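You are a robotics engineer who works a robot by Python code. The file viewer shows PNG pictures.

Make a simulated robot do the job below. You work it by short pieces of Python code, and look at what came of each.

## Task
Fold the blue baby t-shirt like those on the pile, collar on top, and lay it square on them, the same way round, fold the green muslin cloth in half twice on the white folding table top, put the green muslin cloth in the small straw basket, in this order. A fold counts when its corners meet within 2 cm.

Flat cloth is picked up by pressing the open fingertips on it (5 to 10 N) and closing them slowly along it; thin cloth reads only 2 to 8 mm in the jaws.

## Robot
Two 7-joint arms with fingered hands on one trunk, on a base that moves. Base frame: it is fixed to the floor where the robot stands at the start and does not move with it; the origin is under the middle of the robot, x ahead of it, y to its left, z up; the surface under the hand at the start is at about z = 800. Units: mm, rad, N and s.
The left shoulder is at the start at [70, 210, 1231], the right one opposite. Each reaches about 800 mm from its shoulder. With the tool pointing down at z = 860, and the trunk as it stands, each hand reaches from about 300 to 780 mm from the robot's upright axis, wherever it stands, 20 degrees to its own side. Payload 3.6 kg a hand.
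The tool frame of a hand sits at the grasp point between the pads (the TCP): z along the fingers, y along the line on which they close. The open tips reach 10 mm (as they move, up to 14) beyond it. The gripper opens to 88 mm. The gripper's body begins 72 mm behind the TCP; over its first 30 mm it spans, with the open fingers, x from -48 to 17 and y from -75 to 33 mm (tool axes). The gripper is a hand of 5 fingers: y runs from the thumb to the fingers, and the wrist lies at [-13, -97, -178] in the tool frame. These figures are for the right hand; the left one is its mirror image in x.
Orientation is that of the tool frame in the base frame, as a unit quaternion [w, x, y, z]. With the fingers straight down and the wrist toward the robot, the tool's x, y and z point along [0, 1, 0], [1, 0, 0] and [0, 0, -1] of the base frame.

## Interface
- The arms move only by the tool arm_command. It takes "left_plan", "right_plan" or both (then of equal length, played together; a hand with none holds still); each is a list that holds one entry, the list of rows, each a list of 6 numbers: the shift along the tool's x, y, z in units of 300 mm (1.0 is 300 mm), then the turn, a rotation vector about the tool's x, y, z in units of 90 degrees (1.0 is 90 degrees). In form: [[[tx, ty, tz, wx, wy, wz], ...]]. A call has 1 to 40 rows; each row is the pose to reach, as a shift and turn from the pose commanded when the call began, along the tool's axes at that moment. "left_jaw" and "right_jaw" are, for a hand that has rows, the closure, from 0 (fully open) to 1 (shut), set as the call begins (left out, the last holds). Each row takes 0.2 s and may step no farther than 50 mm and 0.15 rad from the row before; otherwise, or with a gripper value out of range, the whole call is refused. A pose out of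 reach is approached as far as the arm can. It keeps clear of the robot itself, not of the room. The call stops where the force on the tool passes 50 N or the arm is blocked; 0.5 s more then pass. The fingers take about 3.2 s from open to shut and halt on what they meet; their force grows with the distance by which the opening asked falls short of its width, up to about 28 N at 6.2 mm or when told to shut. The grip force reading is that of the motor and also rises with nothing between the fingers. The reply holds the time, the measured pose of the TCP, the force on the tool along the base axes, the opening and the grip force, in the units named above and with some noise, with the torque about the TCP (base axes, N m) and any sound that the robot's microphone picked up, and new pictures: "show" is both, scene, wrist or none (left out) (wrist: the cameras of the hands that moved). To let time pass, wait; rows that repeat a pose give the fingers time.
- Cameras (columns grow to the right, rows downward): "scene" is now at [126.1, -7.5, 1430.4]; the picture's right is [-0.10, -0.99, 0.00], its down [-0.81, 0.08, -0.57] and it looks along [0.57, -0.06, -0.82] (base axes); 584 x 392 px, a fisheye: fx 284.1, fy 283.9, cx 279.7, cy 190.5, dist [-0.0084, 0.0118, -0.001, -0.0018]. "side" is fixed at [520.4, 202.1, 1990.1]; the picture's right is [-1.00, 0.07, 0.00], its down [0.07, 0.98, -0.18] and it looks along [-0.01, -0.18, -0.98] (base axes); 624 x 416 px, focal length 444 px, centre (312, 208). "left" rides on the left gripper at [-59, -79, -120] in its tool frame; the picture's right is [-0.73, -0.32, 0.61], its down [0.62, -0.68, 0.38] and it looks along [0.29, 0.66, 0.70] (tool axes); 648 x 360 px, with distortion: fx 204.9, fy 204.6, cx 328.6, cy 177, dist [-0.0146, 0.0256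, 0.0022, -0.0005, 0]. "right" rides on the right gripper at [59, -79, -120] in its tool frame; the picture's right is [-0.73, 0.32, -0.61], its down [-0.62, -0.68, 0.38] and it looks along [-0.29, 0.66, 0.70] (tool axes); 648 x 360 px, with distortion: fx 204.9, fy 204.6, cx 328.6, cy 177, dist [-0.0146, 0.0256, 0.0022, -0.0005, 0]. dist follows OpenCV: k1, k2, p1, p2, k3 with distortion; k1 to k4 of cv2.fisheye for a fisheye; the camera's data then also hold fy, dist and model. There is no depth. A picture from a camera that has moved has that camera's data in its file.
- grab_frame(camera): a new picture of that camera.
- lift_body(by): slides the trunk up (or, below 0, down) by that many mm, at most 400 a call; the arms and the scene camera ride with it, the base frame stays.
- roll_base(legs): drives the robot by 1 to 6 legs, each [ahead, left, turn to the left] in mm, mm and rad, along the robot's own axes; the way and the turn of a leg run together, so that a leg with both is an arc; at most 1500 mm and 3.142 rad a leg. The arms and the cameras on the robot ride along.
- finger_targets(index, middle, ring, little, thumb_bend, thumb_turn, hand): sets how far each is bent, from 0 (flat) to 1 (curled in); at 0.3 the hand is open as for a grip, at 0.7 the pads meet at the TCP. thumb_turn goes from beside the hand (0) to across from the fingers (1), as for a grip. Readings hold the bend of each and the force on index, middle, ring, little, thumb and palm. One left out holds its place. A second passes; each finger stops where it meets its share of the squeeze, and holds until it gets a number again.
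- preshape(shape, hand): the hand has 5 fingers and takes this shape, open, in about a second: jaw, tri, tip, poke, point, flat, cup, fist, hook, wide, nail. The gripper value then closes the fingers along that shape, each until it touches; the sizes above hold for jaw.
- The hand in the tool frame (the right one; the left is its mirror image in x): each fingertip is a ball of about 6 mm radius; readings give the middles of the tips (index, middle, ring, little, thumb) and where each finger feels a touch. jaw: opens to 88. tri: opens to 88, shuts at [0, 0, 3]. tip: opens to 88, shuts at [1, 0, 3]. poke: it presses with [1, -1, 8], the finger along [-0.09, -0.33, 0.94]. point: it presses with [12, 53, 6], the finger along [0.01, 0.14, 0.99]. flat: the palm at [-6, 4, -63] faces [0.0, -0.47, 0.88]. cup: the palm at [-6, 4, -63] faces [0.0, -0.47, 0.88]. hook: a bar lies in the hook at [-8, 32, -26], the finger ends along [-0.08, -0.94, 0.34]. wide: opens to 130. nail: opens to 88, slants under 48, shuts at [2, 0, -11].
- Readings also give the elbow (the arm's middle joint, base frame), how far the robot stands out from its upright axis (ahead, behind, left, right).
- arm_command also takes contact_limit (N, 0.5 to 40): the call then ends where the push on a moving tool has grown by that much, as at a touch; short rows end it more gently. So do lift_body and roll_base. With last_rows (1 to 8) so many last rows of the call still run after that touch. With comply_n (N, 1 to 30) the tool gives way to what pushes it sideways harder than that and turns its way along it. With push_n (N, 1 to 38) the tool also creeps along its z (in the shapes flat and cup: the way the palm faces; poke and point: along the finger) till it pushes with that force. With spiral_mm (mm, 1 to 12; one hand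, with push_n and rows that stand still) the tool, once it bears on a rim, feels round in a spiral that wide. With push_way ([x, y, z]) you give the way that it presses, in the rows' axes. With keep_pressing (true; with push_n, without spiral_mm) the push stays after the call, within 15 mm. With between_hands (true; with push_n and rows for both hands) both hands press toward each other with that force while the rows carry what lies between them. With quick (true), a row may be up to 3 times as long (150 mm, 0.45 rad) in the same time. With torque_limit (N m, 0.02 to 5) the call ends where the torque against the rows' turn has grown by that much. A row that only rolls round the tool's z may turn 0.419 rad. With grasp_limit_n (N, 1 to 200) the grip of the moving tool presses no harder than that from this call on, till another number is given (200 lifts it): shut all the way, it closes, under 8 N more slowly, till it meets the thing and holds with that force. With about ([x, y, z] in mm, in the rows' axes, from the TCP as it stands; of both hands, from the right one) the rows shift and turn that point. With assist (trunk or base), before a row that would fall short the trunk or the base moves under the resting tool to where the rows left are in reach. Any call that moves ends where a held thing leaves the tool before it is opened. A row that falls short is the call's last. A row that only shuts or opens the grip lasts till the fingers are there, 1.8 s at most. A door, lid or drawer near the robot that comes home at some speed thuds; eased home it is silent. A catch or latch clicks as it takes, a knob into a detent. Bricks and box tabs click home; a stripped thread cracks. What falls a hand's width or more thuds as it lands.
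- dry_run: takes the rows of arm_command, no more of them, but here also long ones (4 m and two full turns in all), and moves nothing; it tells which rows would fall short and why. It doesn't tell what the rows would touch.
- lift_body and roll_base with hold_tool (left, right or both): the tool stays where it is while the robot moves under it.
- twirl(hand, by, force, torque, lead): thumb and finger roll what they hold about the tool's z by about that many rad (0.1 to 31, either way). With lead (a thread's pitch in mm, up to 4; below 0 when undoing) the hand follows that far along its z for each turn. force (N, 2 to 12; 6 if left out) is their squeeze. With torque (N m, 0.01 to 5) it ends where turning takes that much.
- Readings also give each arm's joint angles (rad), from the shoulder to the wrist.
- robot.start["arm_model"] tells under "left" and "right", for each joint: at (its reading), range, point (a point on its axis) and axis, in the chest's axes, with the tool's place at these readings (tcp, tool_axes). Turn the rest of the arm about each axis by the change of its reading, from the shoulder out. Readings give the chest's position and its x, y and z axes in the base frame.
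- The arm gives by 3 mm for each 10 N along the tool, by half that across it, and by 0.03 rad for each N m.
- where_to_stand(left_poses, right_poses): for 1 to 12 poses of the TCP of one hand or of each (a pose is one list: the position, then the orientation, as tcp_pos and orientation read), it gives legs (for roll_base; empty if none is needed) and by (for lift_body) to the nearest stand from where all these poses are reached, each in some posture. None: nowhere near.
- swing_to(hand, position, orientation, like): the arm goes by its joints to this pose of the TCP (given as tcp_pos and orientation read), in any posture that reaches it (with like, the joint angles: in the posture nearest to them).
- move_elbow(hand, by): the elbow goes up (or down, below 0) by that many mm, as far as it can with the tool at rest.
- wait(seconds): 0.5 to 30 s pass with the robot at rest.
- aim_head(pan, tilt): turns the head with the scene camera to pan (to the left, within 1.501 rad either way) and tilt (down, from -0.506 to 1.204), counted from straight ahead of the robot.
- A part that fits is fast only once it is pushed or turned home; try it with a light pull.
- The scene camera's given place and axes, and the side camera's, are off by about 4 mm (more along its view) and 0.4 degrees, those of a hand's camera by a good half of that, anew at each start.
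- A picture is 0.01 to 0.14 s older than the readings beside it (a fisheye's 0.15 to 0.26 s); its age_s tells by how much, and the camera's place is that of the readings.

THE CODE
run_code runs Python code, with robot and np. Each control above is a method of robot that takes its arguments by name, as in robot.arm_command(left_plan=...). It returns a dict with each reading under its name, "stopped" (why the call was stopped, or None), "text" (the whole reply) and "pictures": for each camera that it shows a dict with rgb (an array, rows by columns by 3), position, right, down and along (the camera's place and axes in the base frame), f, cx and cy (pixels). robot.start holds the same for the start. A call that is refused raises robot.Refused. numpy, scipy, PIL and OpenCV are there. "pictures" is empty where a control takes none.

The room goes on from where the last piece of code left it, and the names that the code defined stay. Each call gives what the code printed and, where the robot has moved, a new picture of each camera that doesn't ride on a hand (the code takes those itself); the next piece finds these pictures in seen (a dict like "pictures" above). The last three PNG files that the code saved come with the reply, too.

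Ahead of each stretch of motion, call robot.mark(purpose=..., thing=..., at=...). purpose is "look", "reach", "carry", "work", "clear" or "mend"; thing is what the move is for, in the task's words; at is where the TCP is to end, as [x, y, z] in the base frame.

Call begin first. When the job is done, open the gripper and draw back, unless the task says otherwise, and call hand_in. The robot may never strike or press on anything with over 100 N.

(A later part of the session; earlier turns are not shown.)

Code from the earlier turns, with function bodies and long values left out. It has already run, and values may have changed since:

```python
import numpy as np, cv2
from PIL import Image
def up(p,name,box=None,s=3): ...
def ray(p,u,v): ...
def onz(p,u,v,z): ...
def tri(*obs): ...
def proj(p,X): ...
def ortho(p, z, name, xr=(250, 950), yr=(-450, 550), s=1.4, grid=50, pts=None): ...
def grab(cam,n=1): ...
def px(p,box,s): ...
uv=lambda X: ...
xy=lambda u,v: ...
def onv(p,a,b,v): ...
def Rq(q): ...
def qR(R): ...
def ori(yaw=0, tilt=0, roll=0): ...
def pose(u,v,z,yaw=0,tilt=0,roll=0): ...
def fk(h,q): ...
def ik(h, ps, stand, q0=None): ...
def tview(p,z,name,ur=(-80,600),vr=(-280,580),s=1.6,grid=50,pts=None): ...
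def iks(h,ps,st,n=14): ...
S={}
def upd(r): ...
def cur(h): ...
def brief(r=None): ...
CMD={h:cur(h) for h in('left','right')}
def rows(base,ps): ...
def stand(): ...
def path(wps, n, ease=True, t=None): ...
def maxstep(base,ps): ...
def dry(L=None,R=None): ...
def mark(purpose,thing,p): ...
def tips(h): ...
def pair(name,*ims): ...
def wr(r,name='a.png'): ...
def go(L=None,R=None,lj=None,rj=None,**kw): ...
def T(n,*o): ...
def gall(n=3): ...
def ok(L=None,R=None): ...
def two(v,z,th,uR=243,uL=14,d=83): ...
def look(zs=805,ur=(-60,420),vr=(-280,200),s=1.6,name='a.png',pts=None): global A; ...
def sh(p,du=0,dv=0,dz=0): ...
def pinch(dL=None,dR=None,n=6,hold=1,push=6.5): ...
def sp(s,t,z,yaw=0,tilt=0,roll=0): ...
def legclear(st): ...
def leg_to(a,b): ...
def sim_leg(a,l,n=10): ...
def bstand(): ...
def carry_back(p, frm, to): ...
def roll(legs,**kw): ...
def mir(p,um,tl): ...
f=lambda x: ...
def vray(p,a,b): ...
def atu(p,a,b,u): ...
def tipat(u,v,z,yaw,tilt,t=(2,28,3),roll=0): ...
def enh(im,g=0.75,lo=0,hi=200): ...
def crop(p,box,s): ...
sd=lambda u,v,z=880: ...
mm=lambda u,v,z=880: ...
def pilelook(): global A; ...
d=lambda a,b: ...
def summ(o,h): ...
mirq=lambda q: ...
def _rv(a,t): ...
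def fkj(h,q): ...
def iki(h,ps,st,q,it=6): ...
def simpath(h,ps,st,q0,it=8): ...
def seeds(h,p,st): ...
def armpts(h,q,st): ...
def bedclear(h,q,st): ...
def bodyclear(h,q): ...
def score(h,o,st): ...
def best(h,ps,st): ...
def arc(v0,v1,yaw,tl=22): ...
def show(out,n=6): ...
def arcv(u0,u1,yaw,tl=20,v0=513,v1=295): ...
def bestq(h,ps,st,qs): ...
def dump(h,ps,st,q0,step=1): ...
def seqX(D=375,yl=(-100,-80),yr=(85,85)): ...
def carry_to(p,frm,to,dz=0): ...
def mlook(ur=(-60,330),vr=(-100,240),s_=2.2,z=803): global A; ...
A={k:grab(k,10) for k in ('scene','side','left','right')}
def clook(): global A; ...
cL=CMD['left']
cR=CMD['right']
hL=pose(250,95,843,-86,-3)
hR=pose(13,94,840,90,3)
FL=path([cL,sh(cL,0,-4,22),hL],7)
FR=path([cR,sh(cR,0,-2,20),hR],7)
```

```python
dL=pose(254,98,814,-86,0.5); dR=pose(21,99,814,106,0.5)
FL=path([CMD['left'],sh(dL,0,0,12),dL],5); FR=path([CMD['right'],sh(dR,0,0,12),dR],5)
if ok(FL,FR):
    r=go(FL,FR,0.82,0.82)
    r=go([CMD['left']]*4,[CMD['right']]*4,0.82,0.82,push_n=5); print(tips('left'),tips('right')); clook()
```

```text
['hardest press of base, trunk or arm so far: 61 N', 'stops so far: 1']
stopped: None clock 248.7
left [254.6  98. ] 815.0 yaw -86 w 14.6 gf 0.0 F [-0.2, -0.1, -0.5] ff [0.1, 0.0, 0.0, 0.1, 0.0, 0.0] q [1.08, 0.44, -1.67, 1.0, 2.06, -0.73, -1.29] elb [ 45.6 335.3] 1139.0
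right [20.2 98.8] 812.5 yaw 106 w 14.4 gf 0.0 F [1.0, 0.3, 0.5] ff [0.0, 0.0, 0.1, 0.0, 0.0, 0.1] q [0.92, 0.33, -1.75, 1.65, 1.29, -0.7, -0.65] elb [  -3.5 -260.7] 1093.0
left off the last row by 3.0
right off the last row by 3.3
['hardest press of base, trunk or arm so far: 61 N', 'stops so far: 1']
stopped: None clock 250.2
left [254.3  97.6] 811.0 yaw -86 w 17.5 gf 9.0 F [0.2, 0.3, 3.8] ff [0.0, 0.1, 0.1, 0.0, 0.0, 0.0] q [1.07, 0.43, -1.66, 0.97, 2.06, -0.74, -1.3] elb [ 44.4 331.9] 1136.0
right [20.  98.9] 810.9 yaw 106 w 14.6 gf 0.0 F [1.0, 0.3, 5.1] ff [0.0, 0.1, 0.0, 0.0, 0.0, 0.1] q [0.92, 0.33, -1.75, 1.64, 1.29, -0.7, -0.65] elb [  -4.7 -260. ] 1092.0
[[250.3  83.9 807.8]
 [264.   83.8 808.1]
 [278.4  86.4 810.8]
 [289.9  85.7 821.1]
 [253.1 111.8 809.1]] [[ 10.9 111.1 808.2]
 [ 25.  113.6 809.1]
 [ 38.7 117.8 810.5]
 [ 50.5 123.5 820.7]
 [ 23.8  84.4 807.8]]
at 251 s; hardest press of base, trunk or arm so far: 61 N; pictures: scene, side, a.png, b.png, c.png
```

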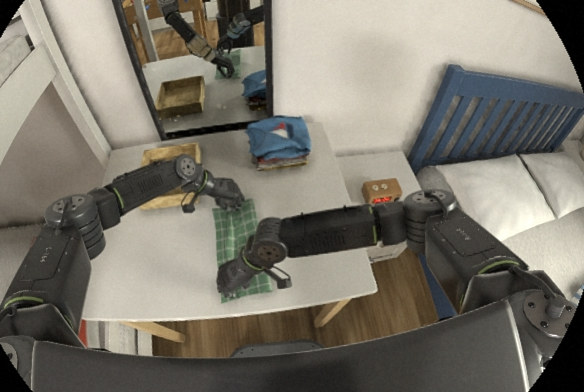

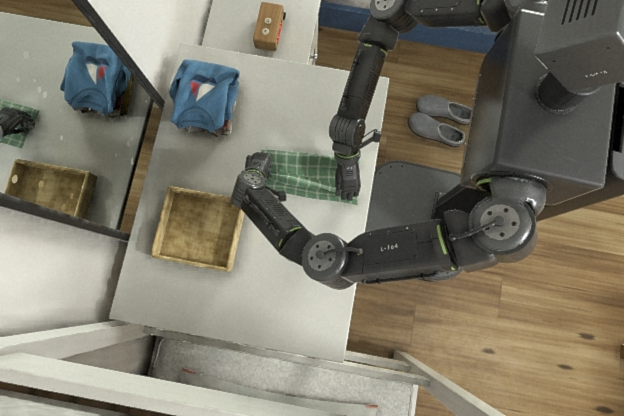

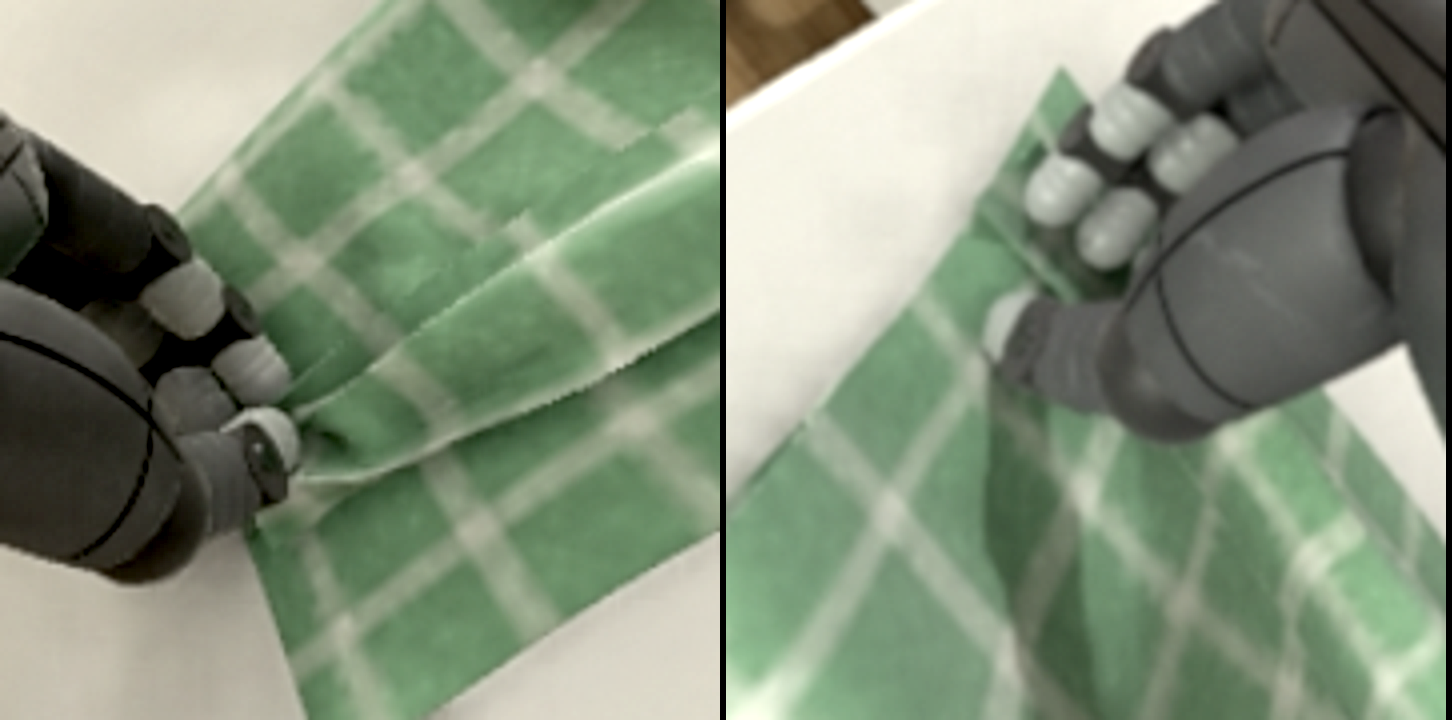

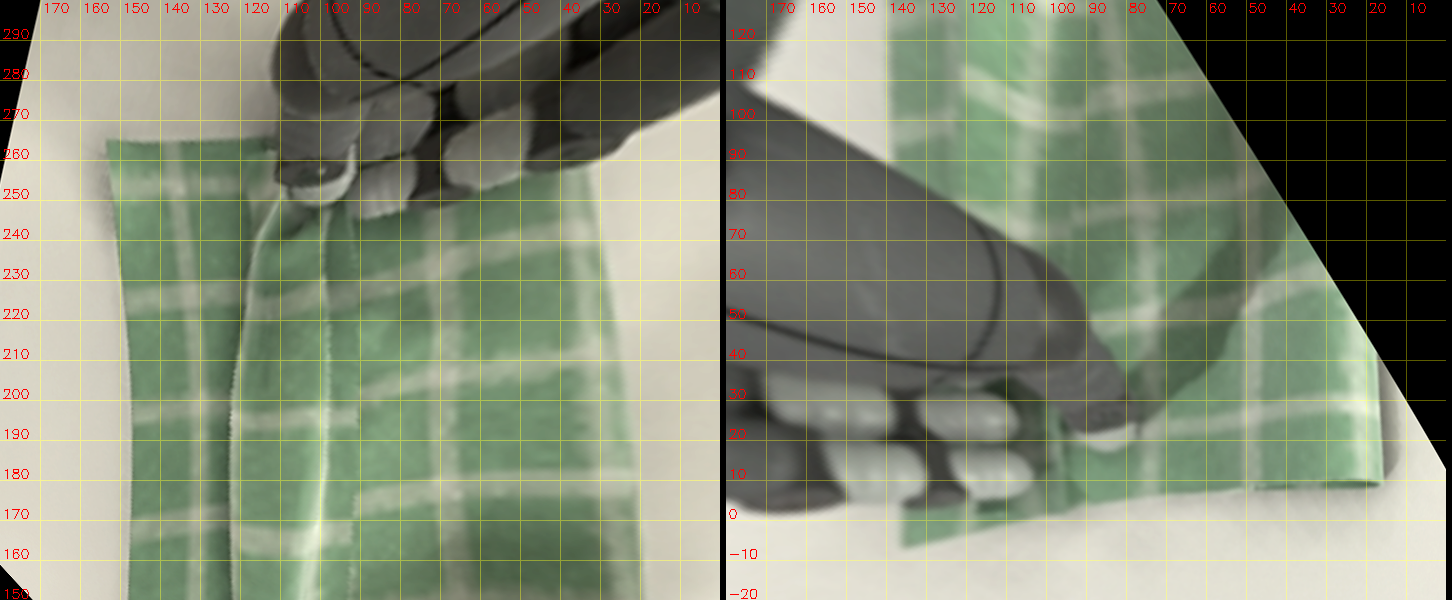

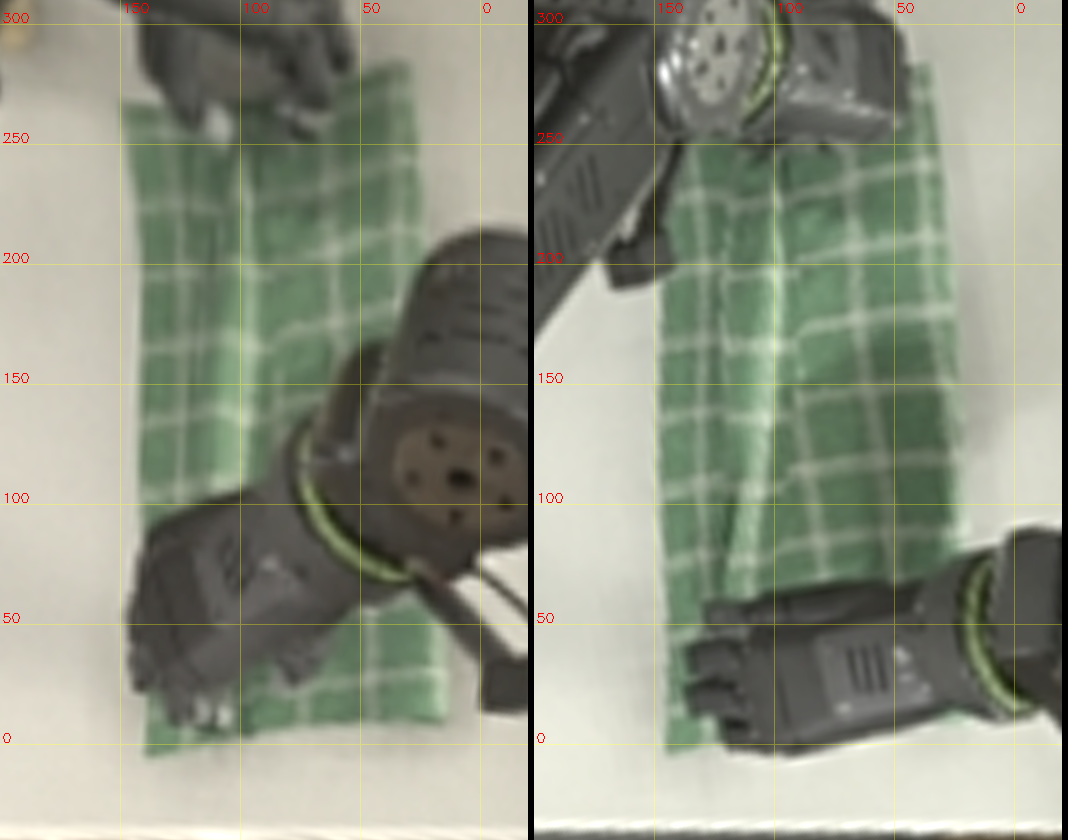

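```python
def spread(dL,dR,jL,jR,push=4.5,yl=-86,yr=106):
    n=int(np.ceil(max(dL,dR)/5.5))+1
    L=[sh(CMD['left'],-np.cos(np.radians(yl))*min(dL/2,2.75*(i+1)),-np.sin(np.radians(yl))*min(dL/2,2.75*(i+1)),0) for i in range(n)] if dL else None
    R=[sh(CMD['right'],np.cos(np.radians(yr))*min(dR/2,2.75*(i+1)),np.sin(np.radians(yr))*min(dR/2,2.75*(i+1)),0) for i in range(n)] if dR else None
    return go(L,R,jL,jR,push_n=push)
mark('mend','green muslin cloth',sh(CMD['left'],0,20,0))
r=spread(26,22,0.51,0.58); print(tips('left'),tips('right')); clook()
```

```text
['hardest press of base, trunk or arm so far: 61 N', 'stops so far: 1']
stopped: None clock 252.5
left [253.5 110.9] 810.1 yaw -86 w 32.0 gf 1.9 F [-0.3, -1.3, 3.9] ff [0.0, 0.0, 0.1, 0.1, 0.0, 0.0] q [1.06, 0.46, -1.65, 0.98, 2.07, -0.75, -1.33] elb [ 41.2 340.3] 1135.0
right [ 16.7 109. ] 809.7 yaw 106 w 25.9 gf 1.9 F [0.1, 0.4, 3.0] ff [0.0, 0.1, 0.0, 0.0, 0.0, 0.0] q [0.91, 0.3, -1.75, 1.62, 1.27, -0.7, -0.63] elb [  -3.8 -251.5] 1089.0
[[249.7  89.7 807.4]
 [264.3  88.  808.8]
 [277.7  92.3 809.7]
 [289.6  91.6 820.2]
 [251.2 126.3 808.8]] [[  5.8 128.5 806.9]
 [ 20.3 128.7 807.6]
 [ 34.9 131.5 809.6]
 [ 46.6 136.5 818.9]
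 [ 19.4  96.6 808.6]]
at 253 s; hardest press of base, trunk or arm so far: 61 N; pictures: scene, side, a.png, b.png, c.png
```

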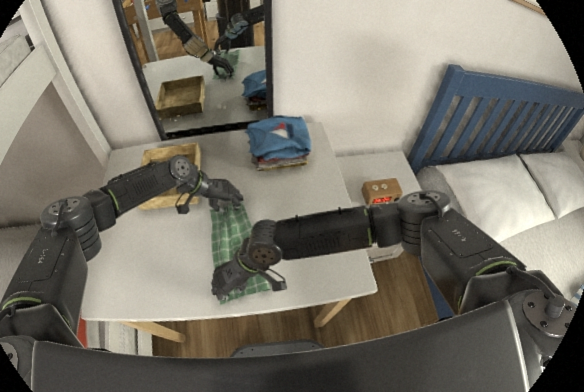

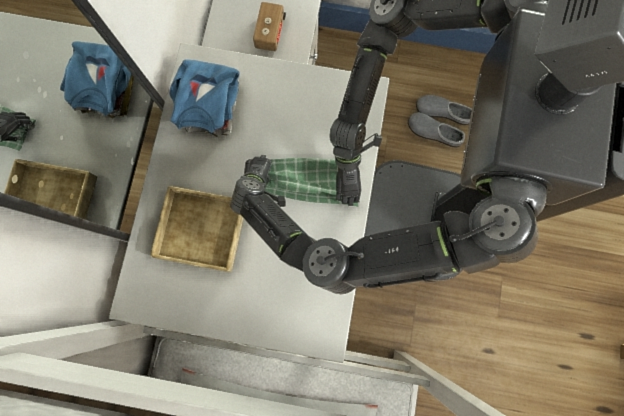

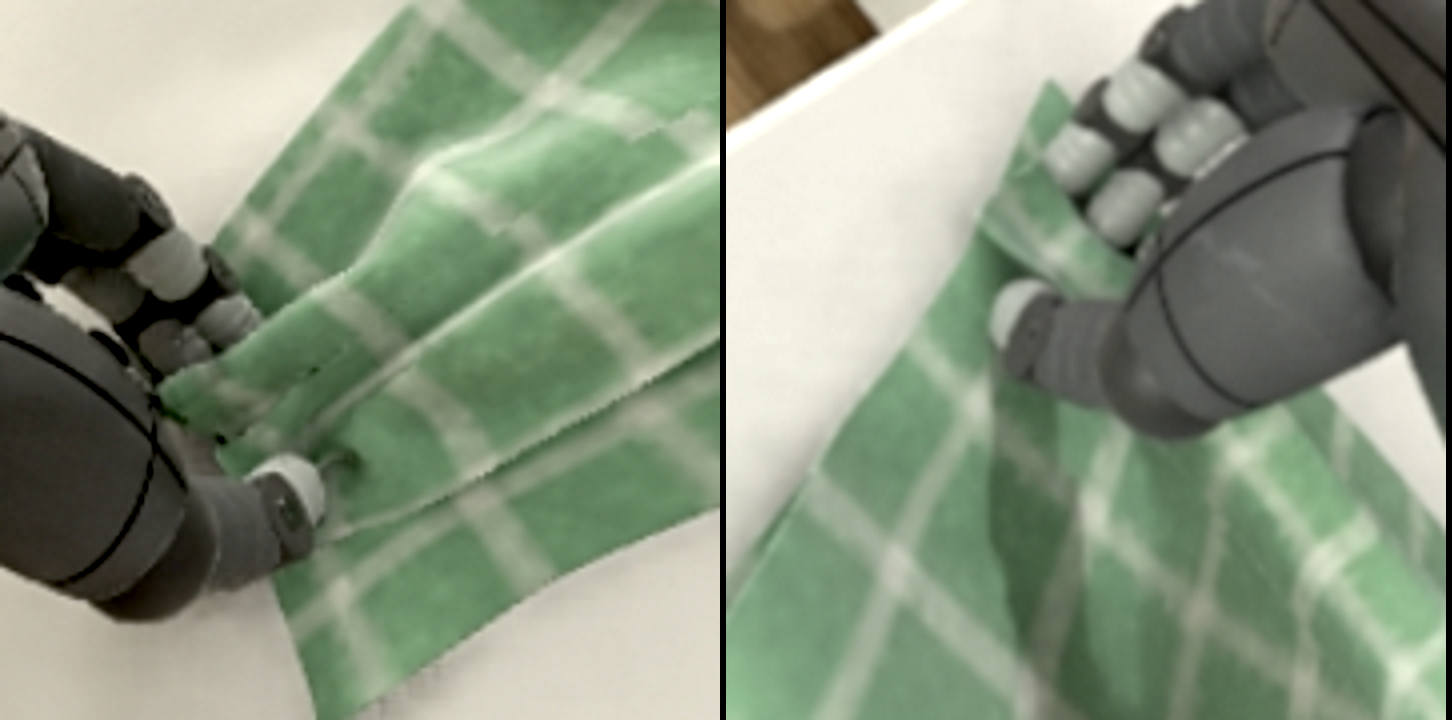

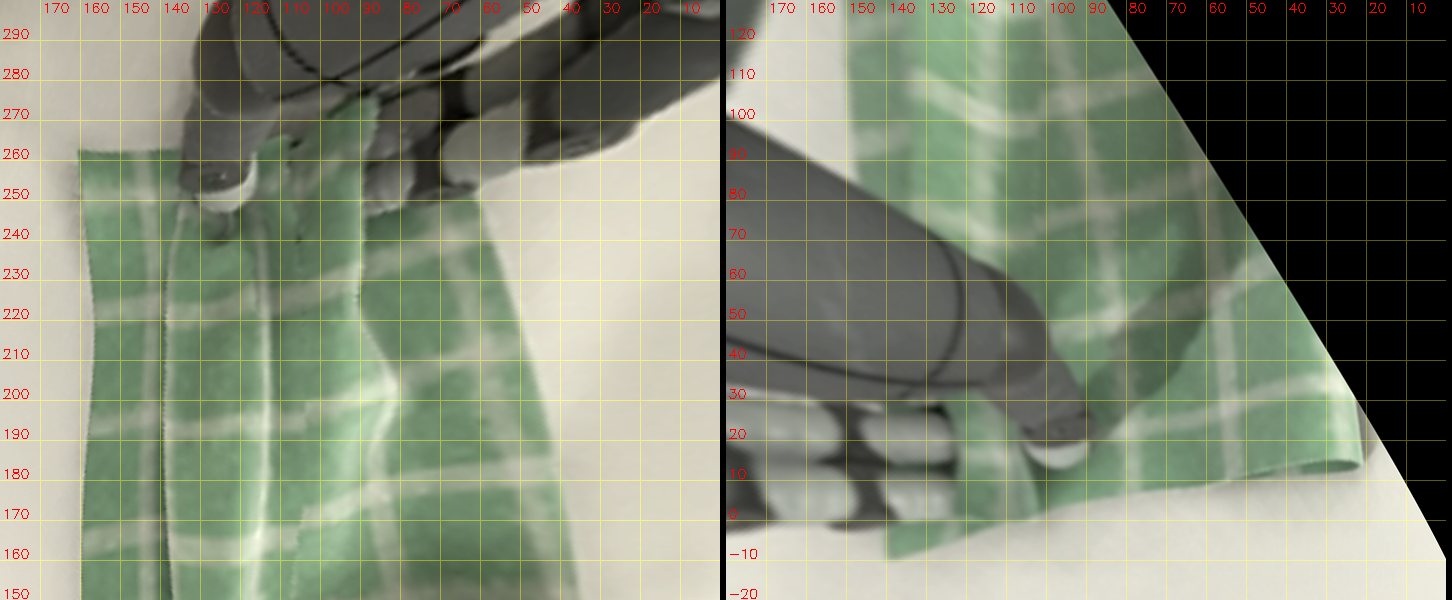

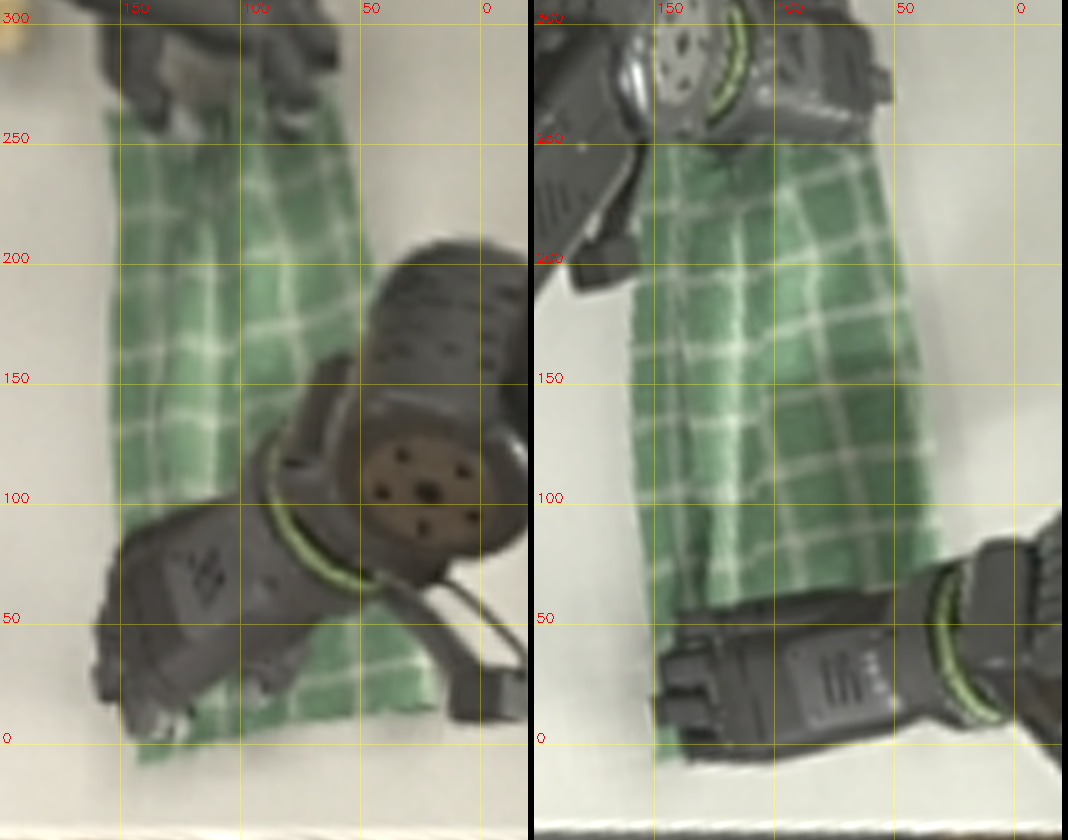

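```python
print(r['text'].split('right_tcp')[0])
cL=CMD['left']; cR=CMD['right']
hL=pose(262,125,885,-80,0); hR=pose(10,75,880,95,0)
FL=path([cL,sh(cL,0,0,25),hL],6); FR=path([cR,sh(cR,0,0,25),hR],6)
mark('clear','green muslin cloth',hL)
r=go(FL,FR); print(tips('left'),tips('right')); clook()
pair('a.png',enh(crop(A['left'],(280,40,600,340),3),0.75,30,190),enh(crop(A['right'],(180,110,460,360),3),0.85,20,200))
```

```text
clock: 252.5
left_tcp_pos: [623.9, -117.3, 810.1]
left_orientation: [0.003, 0.996, -0.092, -0.001]
left_force: [-0.3, -1.3, 3.9]
left_wrist_torque: [0.02, 0.01, -0.03]
left_width: 32.0
left_gripper_force: 1.9
left_shape: jaw
left_bend: [0.57, 0.54, 0.58, 0.58, 0.59, 1.0]
left_finger forces: [0.0, 0.0, 0.1, 0.1, 0.0, 0.0]
left_fingertips: [[-5.1, 20.9, 2.8], [9.4, 23.5, 1.4], [23.0, 20.1, 0.5], [34.8, 21.6, -10.0], [-1.3, -15.5, 1.2]]
left_joint angles: [1.058, 0.461, -1.649, 0.984, 2.068, -0.747, -1.326]
left_elbow: [474.0, 157.0, 1135.0]

['hardest press of base, trunk or arm so far: 61 N', 'stops so far: 1']
stopped: None clock 254.3
left [262.1 124.7] 883.5 yaw -80 w 41.6 gf 0.1 F [-0.4, -0.1, -0.4] ff [0.0, 0.0, 0.1, 0.1, 0.0, 0.0] q [1.23, 0.62, -1.73, 1.28, 1.98, -0.69, -1.0] elb [ 43.3 385.2] 1185.0
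right [10.3 75.3] 879.6 yaw 95 w 37.9 gf 0.1 F [0.3, 0.5, 0.7] ff [0.1, 0.0, 0.1, 0.0, 0.0, 0.0] q [0.95, 0.48, -1.67, 1.98, 1.02, -0.81, -0.2] elb [ -10.7 -305.9] 1111.0
[[262.7  97.6 881. ]
 [275.4  98.9 880.8]
 [289.5 101.5 884.5]
 [301.5 102.7 893.1]
 [256.9 152.5 881.8]] [[  3.  100.  876.6]
 [ 17.   99.8 876.5]
 [ 30.9 102.9 879.3]
 [ 43.9 103.6 889.1]
 [ 12.   50.4 877.7]]
at 254 s; hardest press of base, trunk or arm so far: 61 N; pictures: scene, side, b.png, c.png, a.png
```

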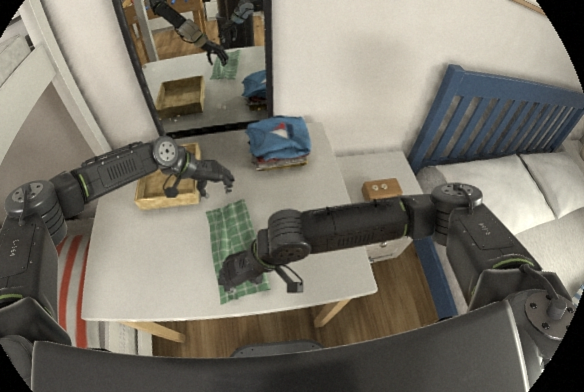

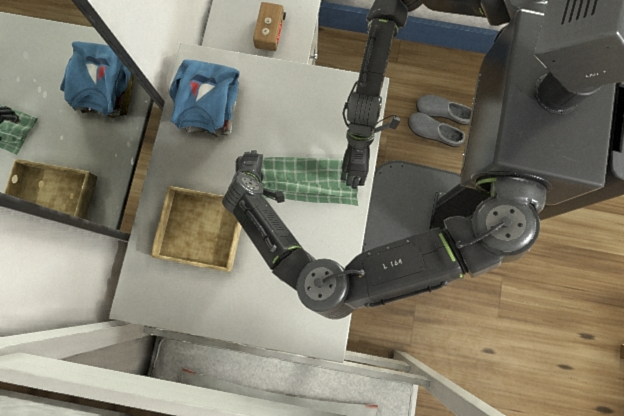

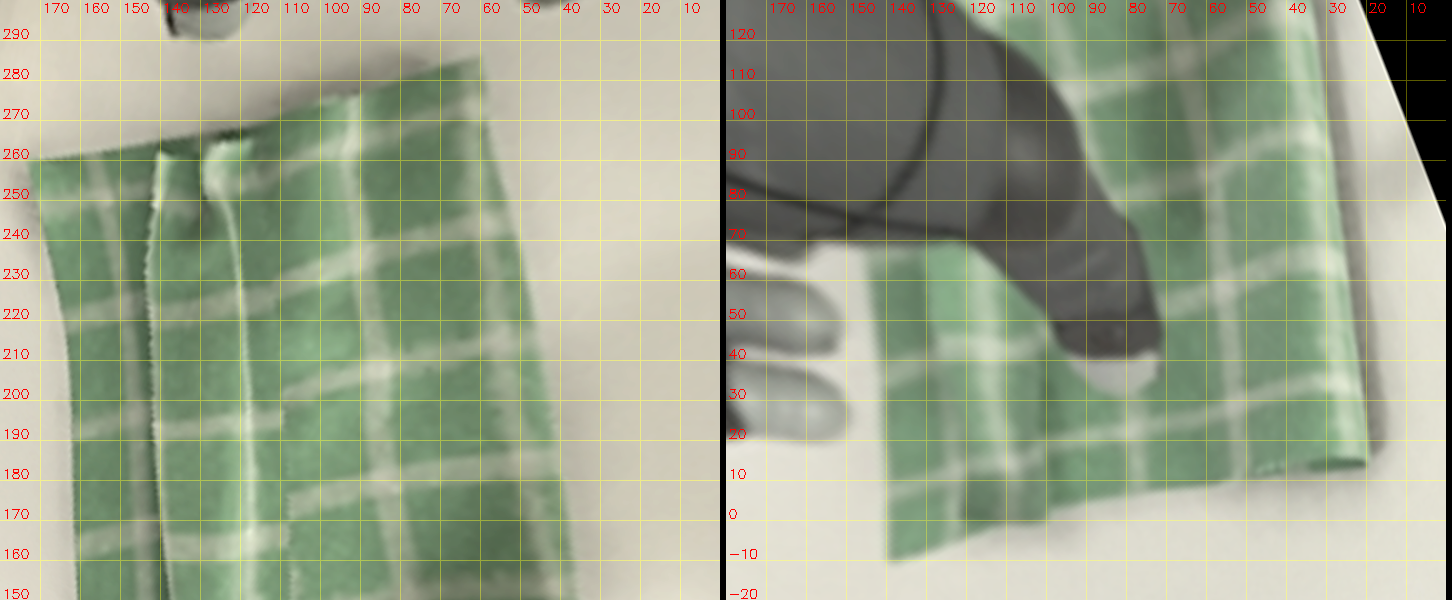

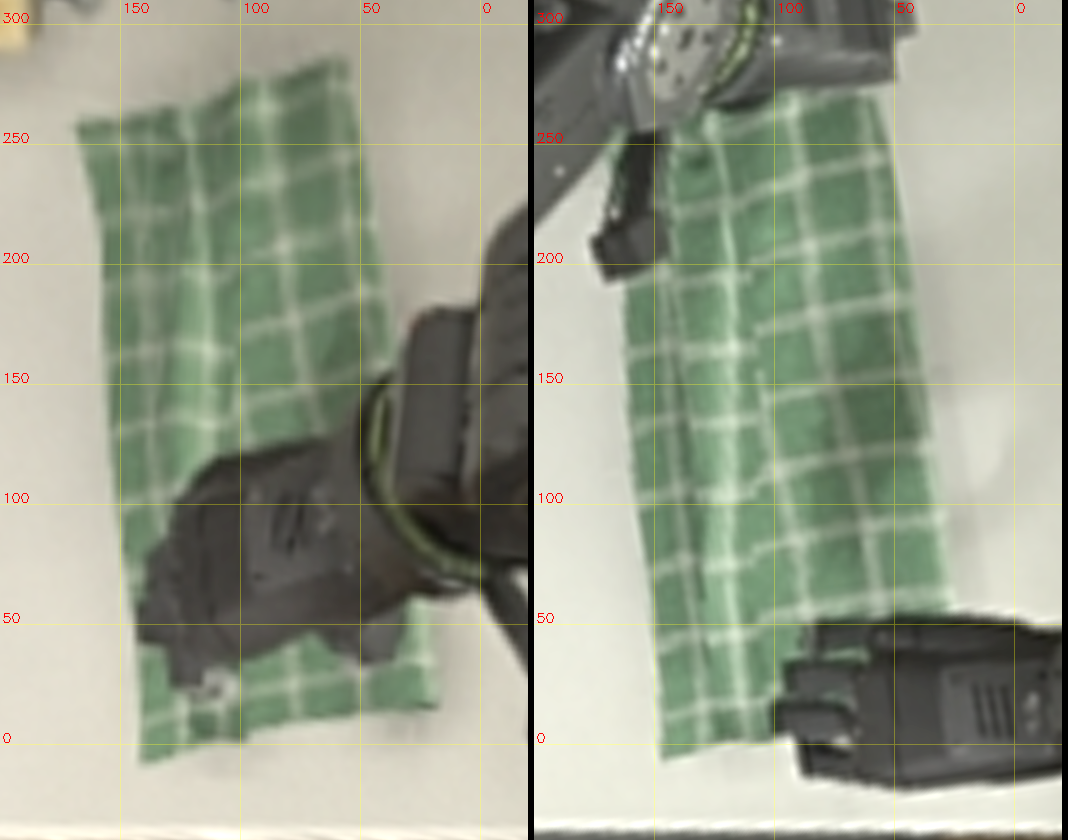

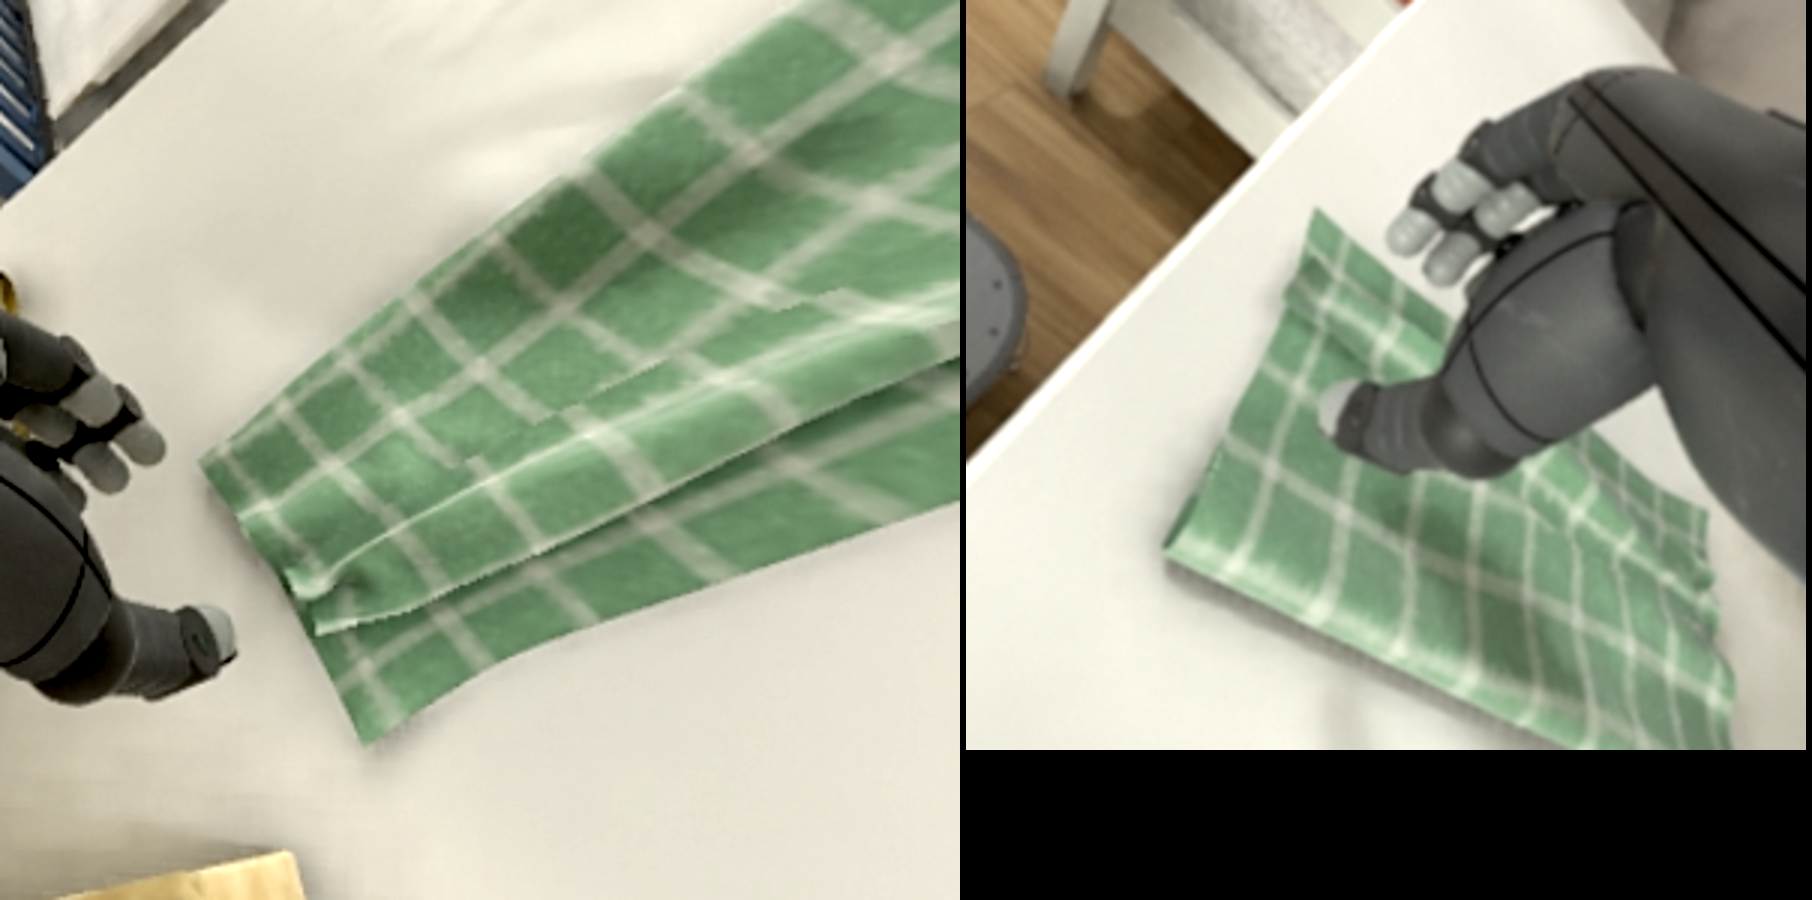

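```python
A={k:grab(k,16) for k in ('scene','side','left','right')}
ur=(-30,310); vr=(0,200)
ims=[enh(tview(A[k],806,None,ur,vr,2.6,grid=0),0.9,30,200) for k in ('left','right','side')]
for im in ims:
    for v in range(0,200,20): cv2.putText(im,str(v),(int((vr[1]-v)*2.6)-10,12),0,.4,(255,0,0),1); cv2.line(im,(int((vr[1]-v)*2.6),14),(int((vr[1]-v)*2.6),22),(255,0,0),1)
    for u in range(0,310,20): cv2.putText(im,str(u),(0,int((ur[1]-u)*2.6)+4),0,.4,(255,0,0),1)
pair('a.png',*ims)
for k in A: print(k,np.round(uv(A[k]['position'])),round(A[k]['position'][2]))
Image.fromarray(enh(crop(A['left'],(330,100,648,300),5),0.75,30,190)).save('b.png')
Image.fromarray(enh(crop(A['right'],(230,170,440,360),6),0.85,30,200)).save('c.png')
```

```text
scene [-168.   23.] 1478
side [ 75. 395.] 1990
left [190. 192.] 1004
right [-41.  -9.] 999
at 254 s; hardest press of base, trunk or arm so far: 61 N; pictures: a.png, b.png, c.png
```

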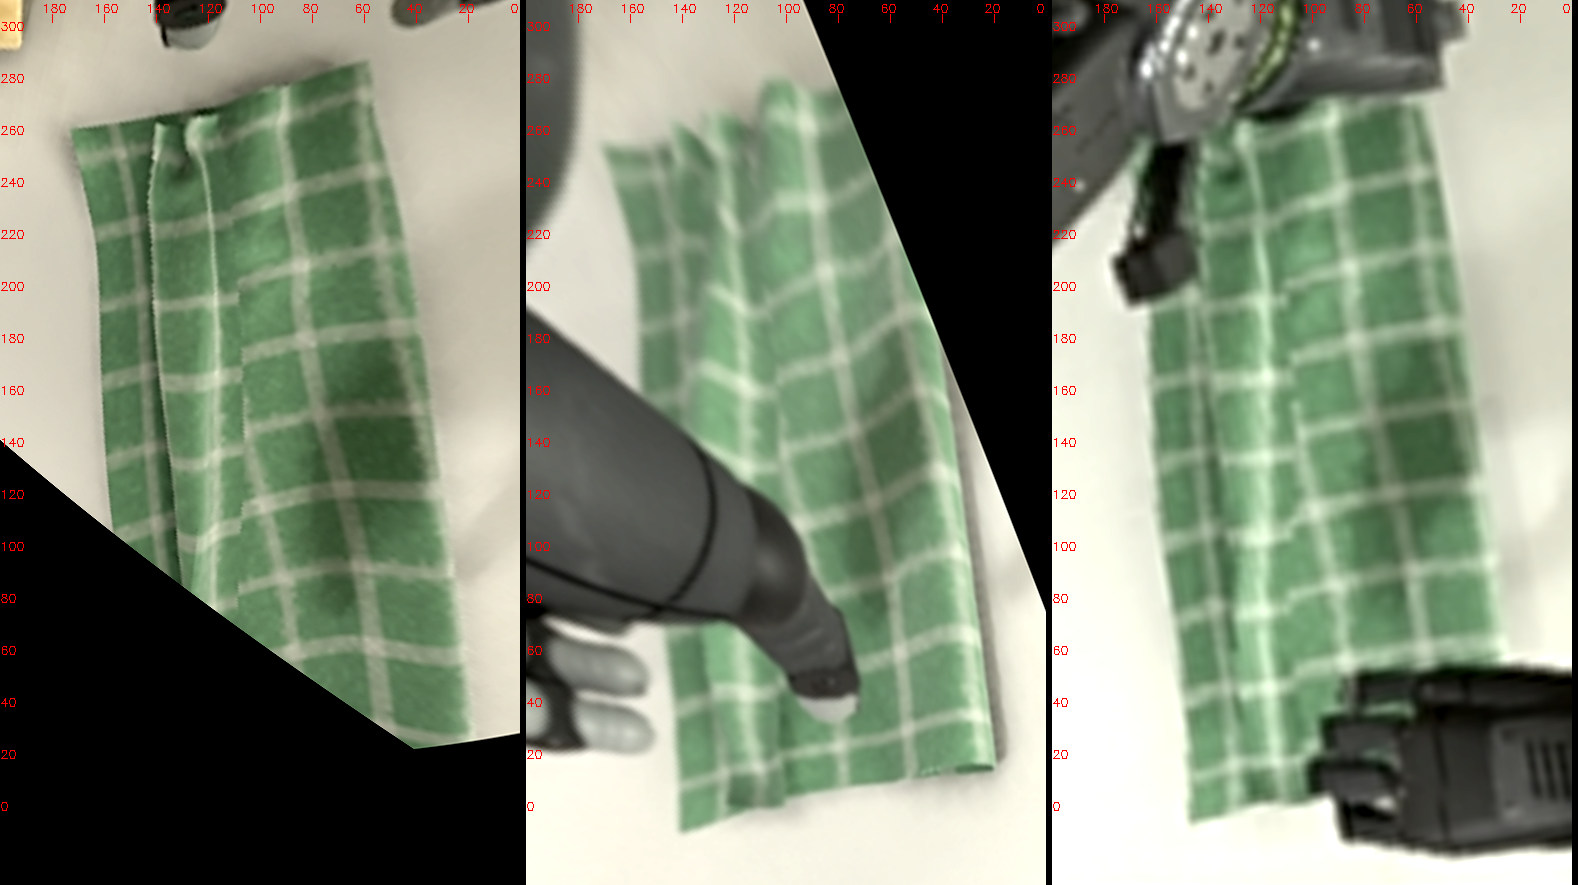

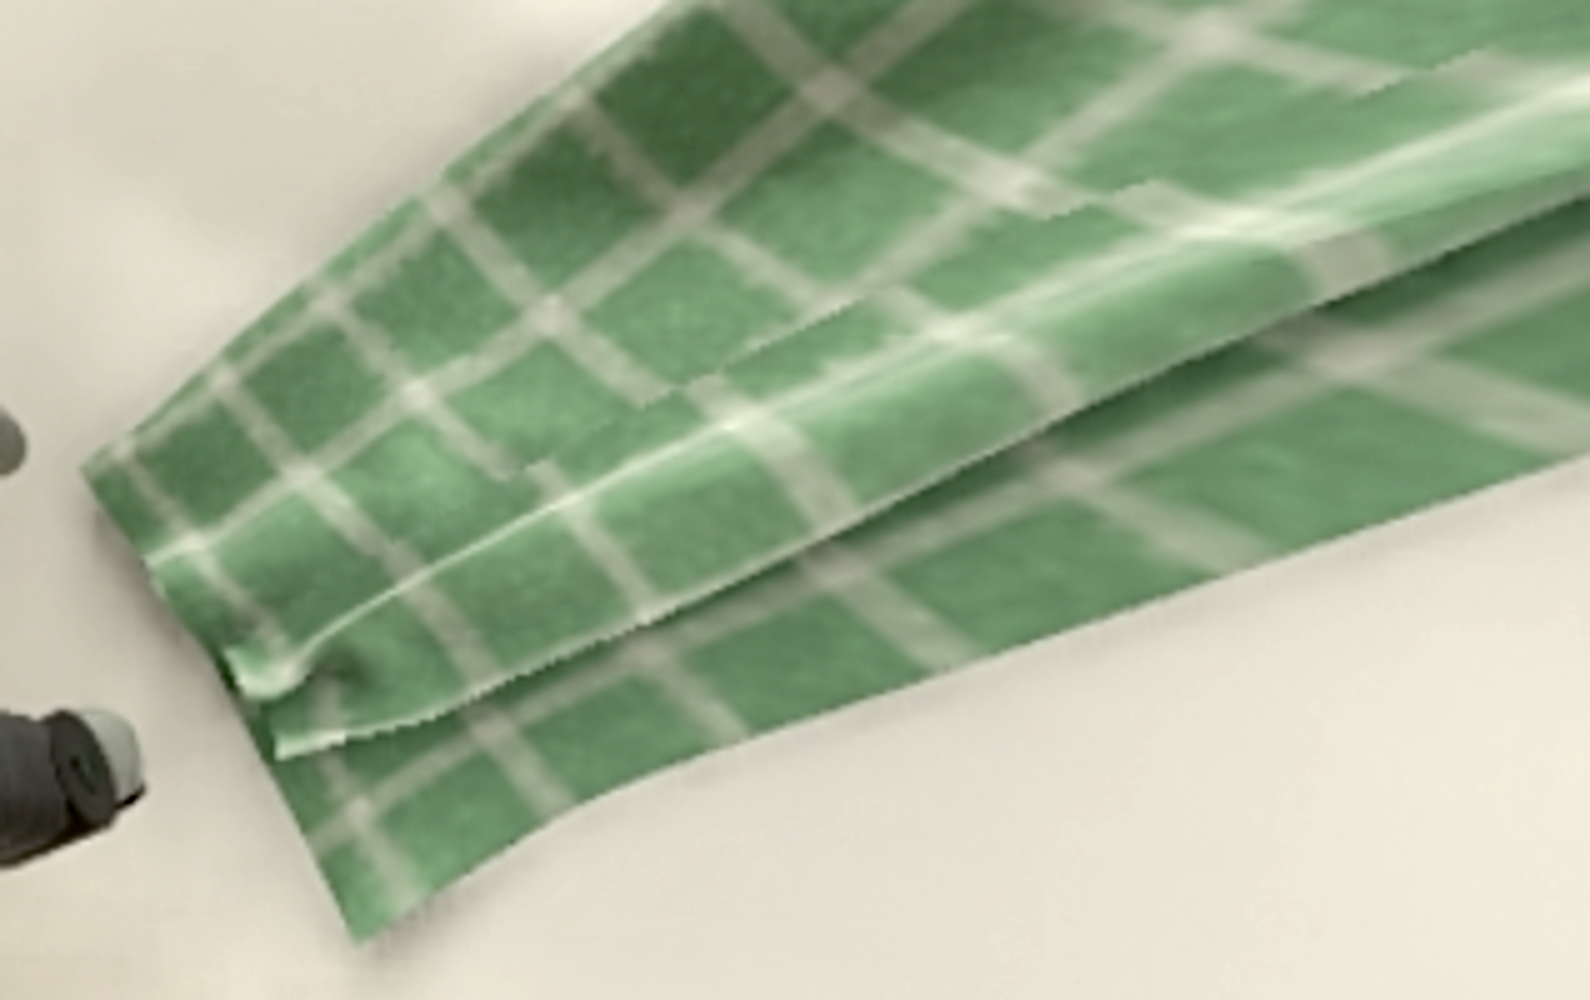

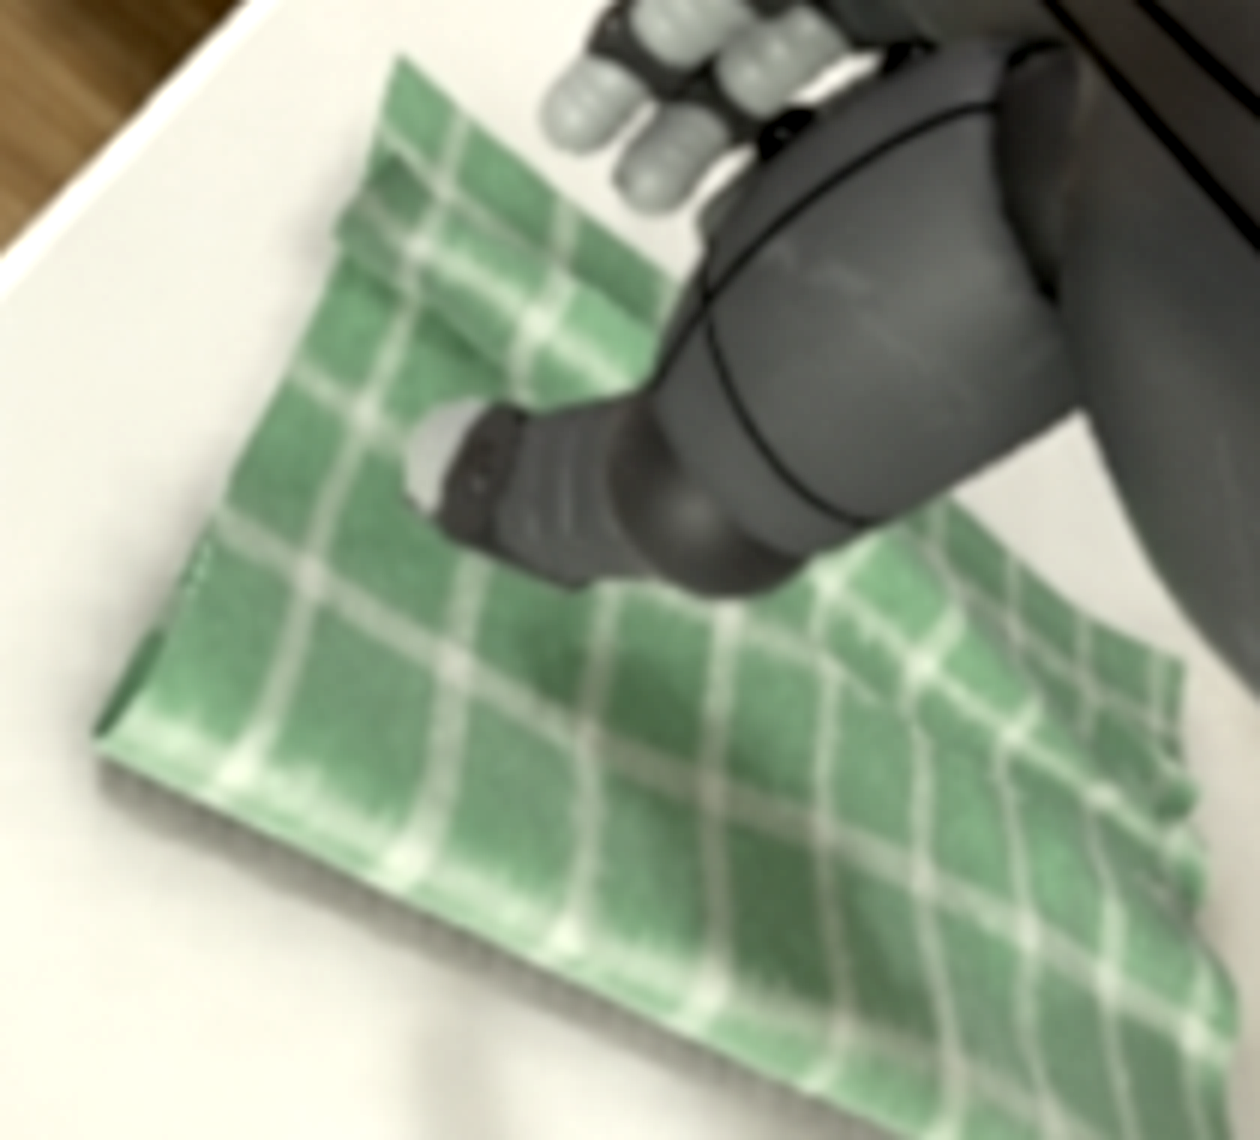

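```python
st=(*bstand(),float(S['chest position'][2])); print(st)
OL=(2,49.5,2.5); OR=(-2,49.5,2.5)
def tl(u,v,z,yaw=-79,tilt=-4): return tipat(u,v,z,yaw,tilt,t=OL)
def tr(u,v,z,yaw=101,tilt=-4): return tipat(u,v,z,yaw,tilt,t=OR)
for zc in (1278,1245):
  s4=(*st[:3],zc)
  Lq=path([CMD['left'],tl(247,120,815),tl(235,180,809),tl(200,170,850),tl(14,108,830,-70),tl(14,108,809,-70),tl(2,150,809,-70)],40)
  Rq_=path([CMD['right'],tr(200,70,870),tr(254,82,809),tr(200,70,850),tr(22,70,830),tr(22,70,809)],40)
  for h,F_ in (('left',Lq),('right',Rq_)):
    o=simpath(h,F_,s4,S[h+'_joint angles']); print(zc,h,summ(o,h),np.round(score(h,o,s4),2),np.round(o[-1][0],2),'q2min',min(x[0][1] for x in o).round(2),'q4min',min(x[0][3] for x in o).round(2))
```

```text
(np.float64(-292.7), np.float64(38.2), np.float64(-2.9545393617636226), 1278.5)
1278 left err 0 marg 0.31(j4) elb v 382..508 z 1148..1207 u -96..43 [ -0.03  -5.18 118.01] [ 0.83  1.15 -1.87  2.16  0.46 -0.46  0.31] q2min 0.6 q4min 1.21
1278 right err 5 marg 0.21(j4) elb v -324..-117 z 1113..1145 u -18..36 [ -0.72 559.06 129.37] [ 0.96  0.53 -1.77  1.78  1.24 -0.72 -0.58] q2min -0.14 q4min 0.24
1245 left err 0 marg 0.21(j4) elb v 392..516 z 1136..1190 u -97..44 [ -0.05 -10.42 104.02] [ 0.95  1.21 -1.94  2.26  0.52 -0.51  0.31] q2min 0.64 q4min 1.32
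1245 right err 0 marg 0.30(j6) elb v -331..-156 z 1092..1126 u -16..40 [  0.06 559.07 141.95] [ 0.99  0.56 -1.73  1.88  1.23 -0.78 -0.53] q2min -0.02 q4min 0.51
at 254 s; hardest press of base, trunk or arm so far: 61 N; pictures: none, as the robot has not moved
```

```python
now=bstand()
def two_(v0,v1,yaw): return [pose(245,v0,811,yaw)]+path([pose(245,v0,811,yaw),pose(205,v0,860,yaw,3),pose(130,(v0+v1)/2,895,yaw,10),pose(60,v1,860,yaw,17),pose(25,v1,815,yaw,20),pose(10,v1,812,yaw,12),pose(60,v1,890,yaw,18),pose(150,v1,980,yaw,25)],16,ease=False)
for s4 in ((-285,-25,-3,1278),(-300,-40,0,1278),(-290,-50,3,1278),(-310,-30,-3,1278)):
  c0={h:carry_to(cur(h),now,s4) for h in ('left','right')}
  Lq=path([c0['left'],tl(247,120,815),tl(235,180,809),tl(200,170,850),tl(14,108,830,-70),tl(14,108,809,-70),tl(2,150,809,-70)],40); L2=two_(152,128,-20)
  Rq_=path([c0['right'],tr(200,70,870,85),tr(254,78,809,75),tr(200,70,850,85),tr(22,70,830),tr(22,70,809)],40); R2=two_(65,35,30)
  Lq+=path([Lq[-1],sh(L2[0],0,0,50),L2[0]],12)+L2; Rq_+=path([Rq_[-1],sh(R2[0],0,0,50),R2[0]],12)+R2
  print(s4,legclear(np.array(s4[:3],float)))
  for h,F_ in (('left',Lq),('right',Rq_)):
    o=simpath(h,F_,s4,S[h+'_joint angles']); print('  ',h,summ(o,h),np.round(score(h,o,s4),2),'q2min',min(x[0][1] for x in o).round(2),'q4min',min(x[0][3] for x in o).round(2))
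```

```text
(-285, -25, -3, 1278) [56, 311]
   left err 0 marg 0.11(j4) elb v 321..468 z 1110..1213 u -157..50 [ 0.11 33.84 77.79] q2min 0.61 q4min 1.2
   right err 0 marg 0.21(j6) elb v -366..-221 z 1009..1136 u -115..39 [  0.21 534.46  72.73] q2min -0.0 q4min 0.86
(-300, -40, 0, 1278) [62, 327]
   left err 0 marg 0.17(j4) elb v 321..456 z 1111..1209 u -189..17 [ 0.17 46.3  96.39] q2min 0.61 q4min 1.02
   right err 0 marg 0.20(j6) elb v -367..-218 z 1012..1138 u -102..38 [  0.2  534.46  83.52] q2min -0.01 q4min 0.78
(-290, -50, 3, 1278) [45, 329]
   left err 0 marg 0.18(j4) elb v 326..451 z 1110..1206 u -204..8 [ 0.18 51.02 97.11] q2min 0.6 q4min 1.0
   right err 0 marg 0.14(j6) elb v -361..-232 z 1007..1137 u -88..57 [  0.14 534.46  75.6 ] q2min 0.05 q4min 0.93
(-310, -30, -3, 1278) [79, 325]
   left err 0 marg 0.17(j4) elb v 315..460 z 1112..1211 u -174..26 [ 0.17 42.32 96.22] q2min 0.61 q4min 1.04
   right err 0 marg 0.25(j6) elb v -371..-199 z 1019..1138 u -113..18 [  0.12 534.46  92.06] q2min -0.1 q4min 0.57
at 254 s; hardest press of base, trunk or arm so far: 61 N; pictures: none, as the robot has not moved
```

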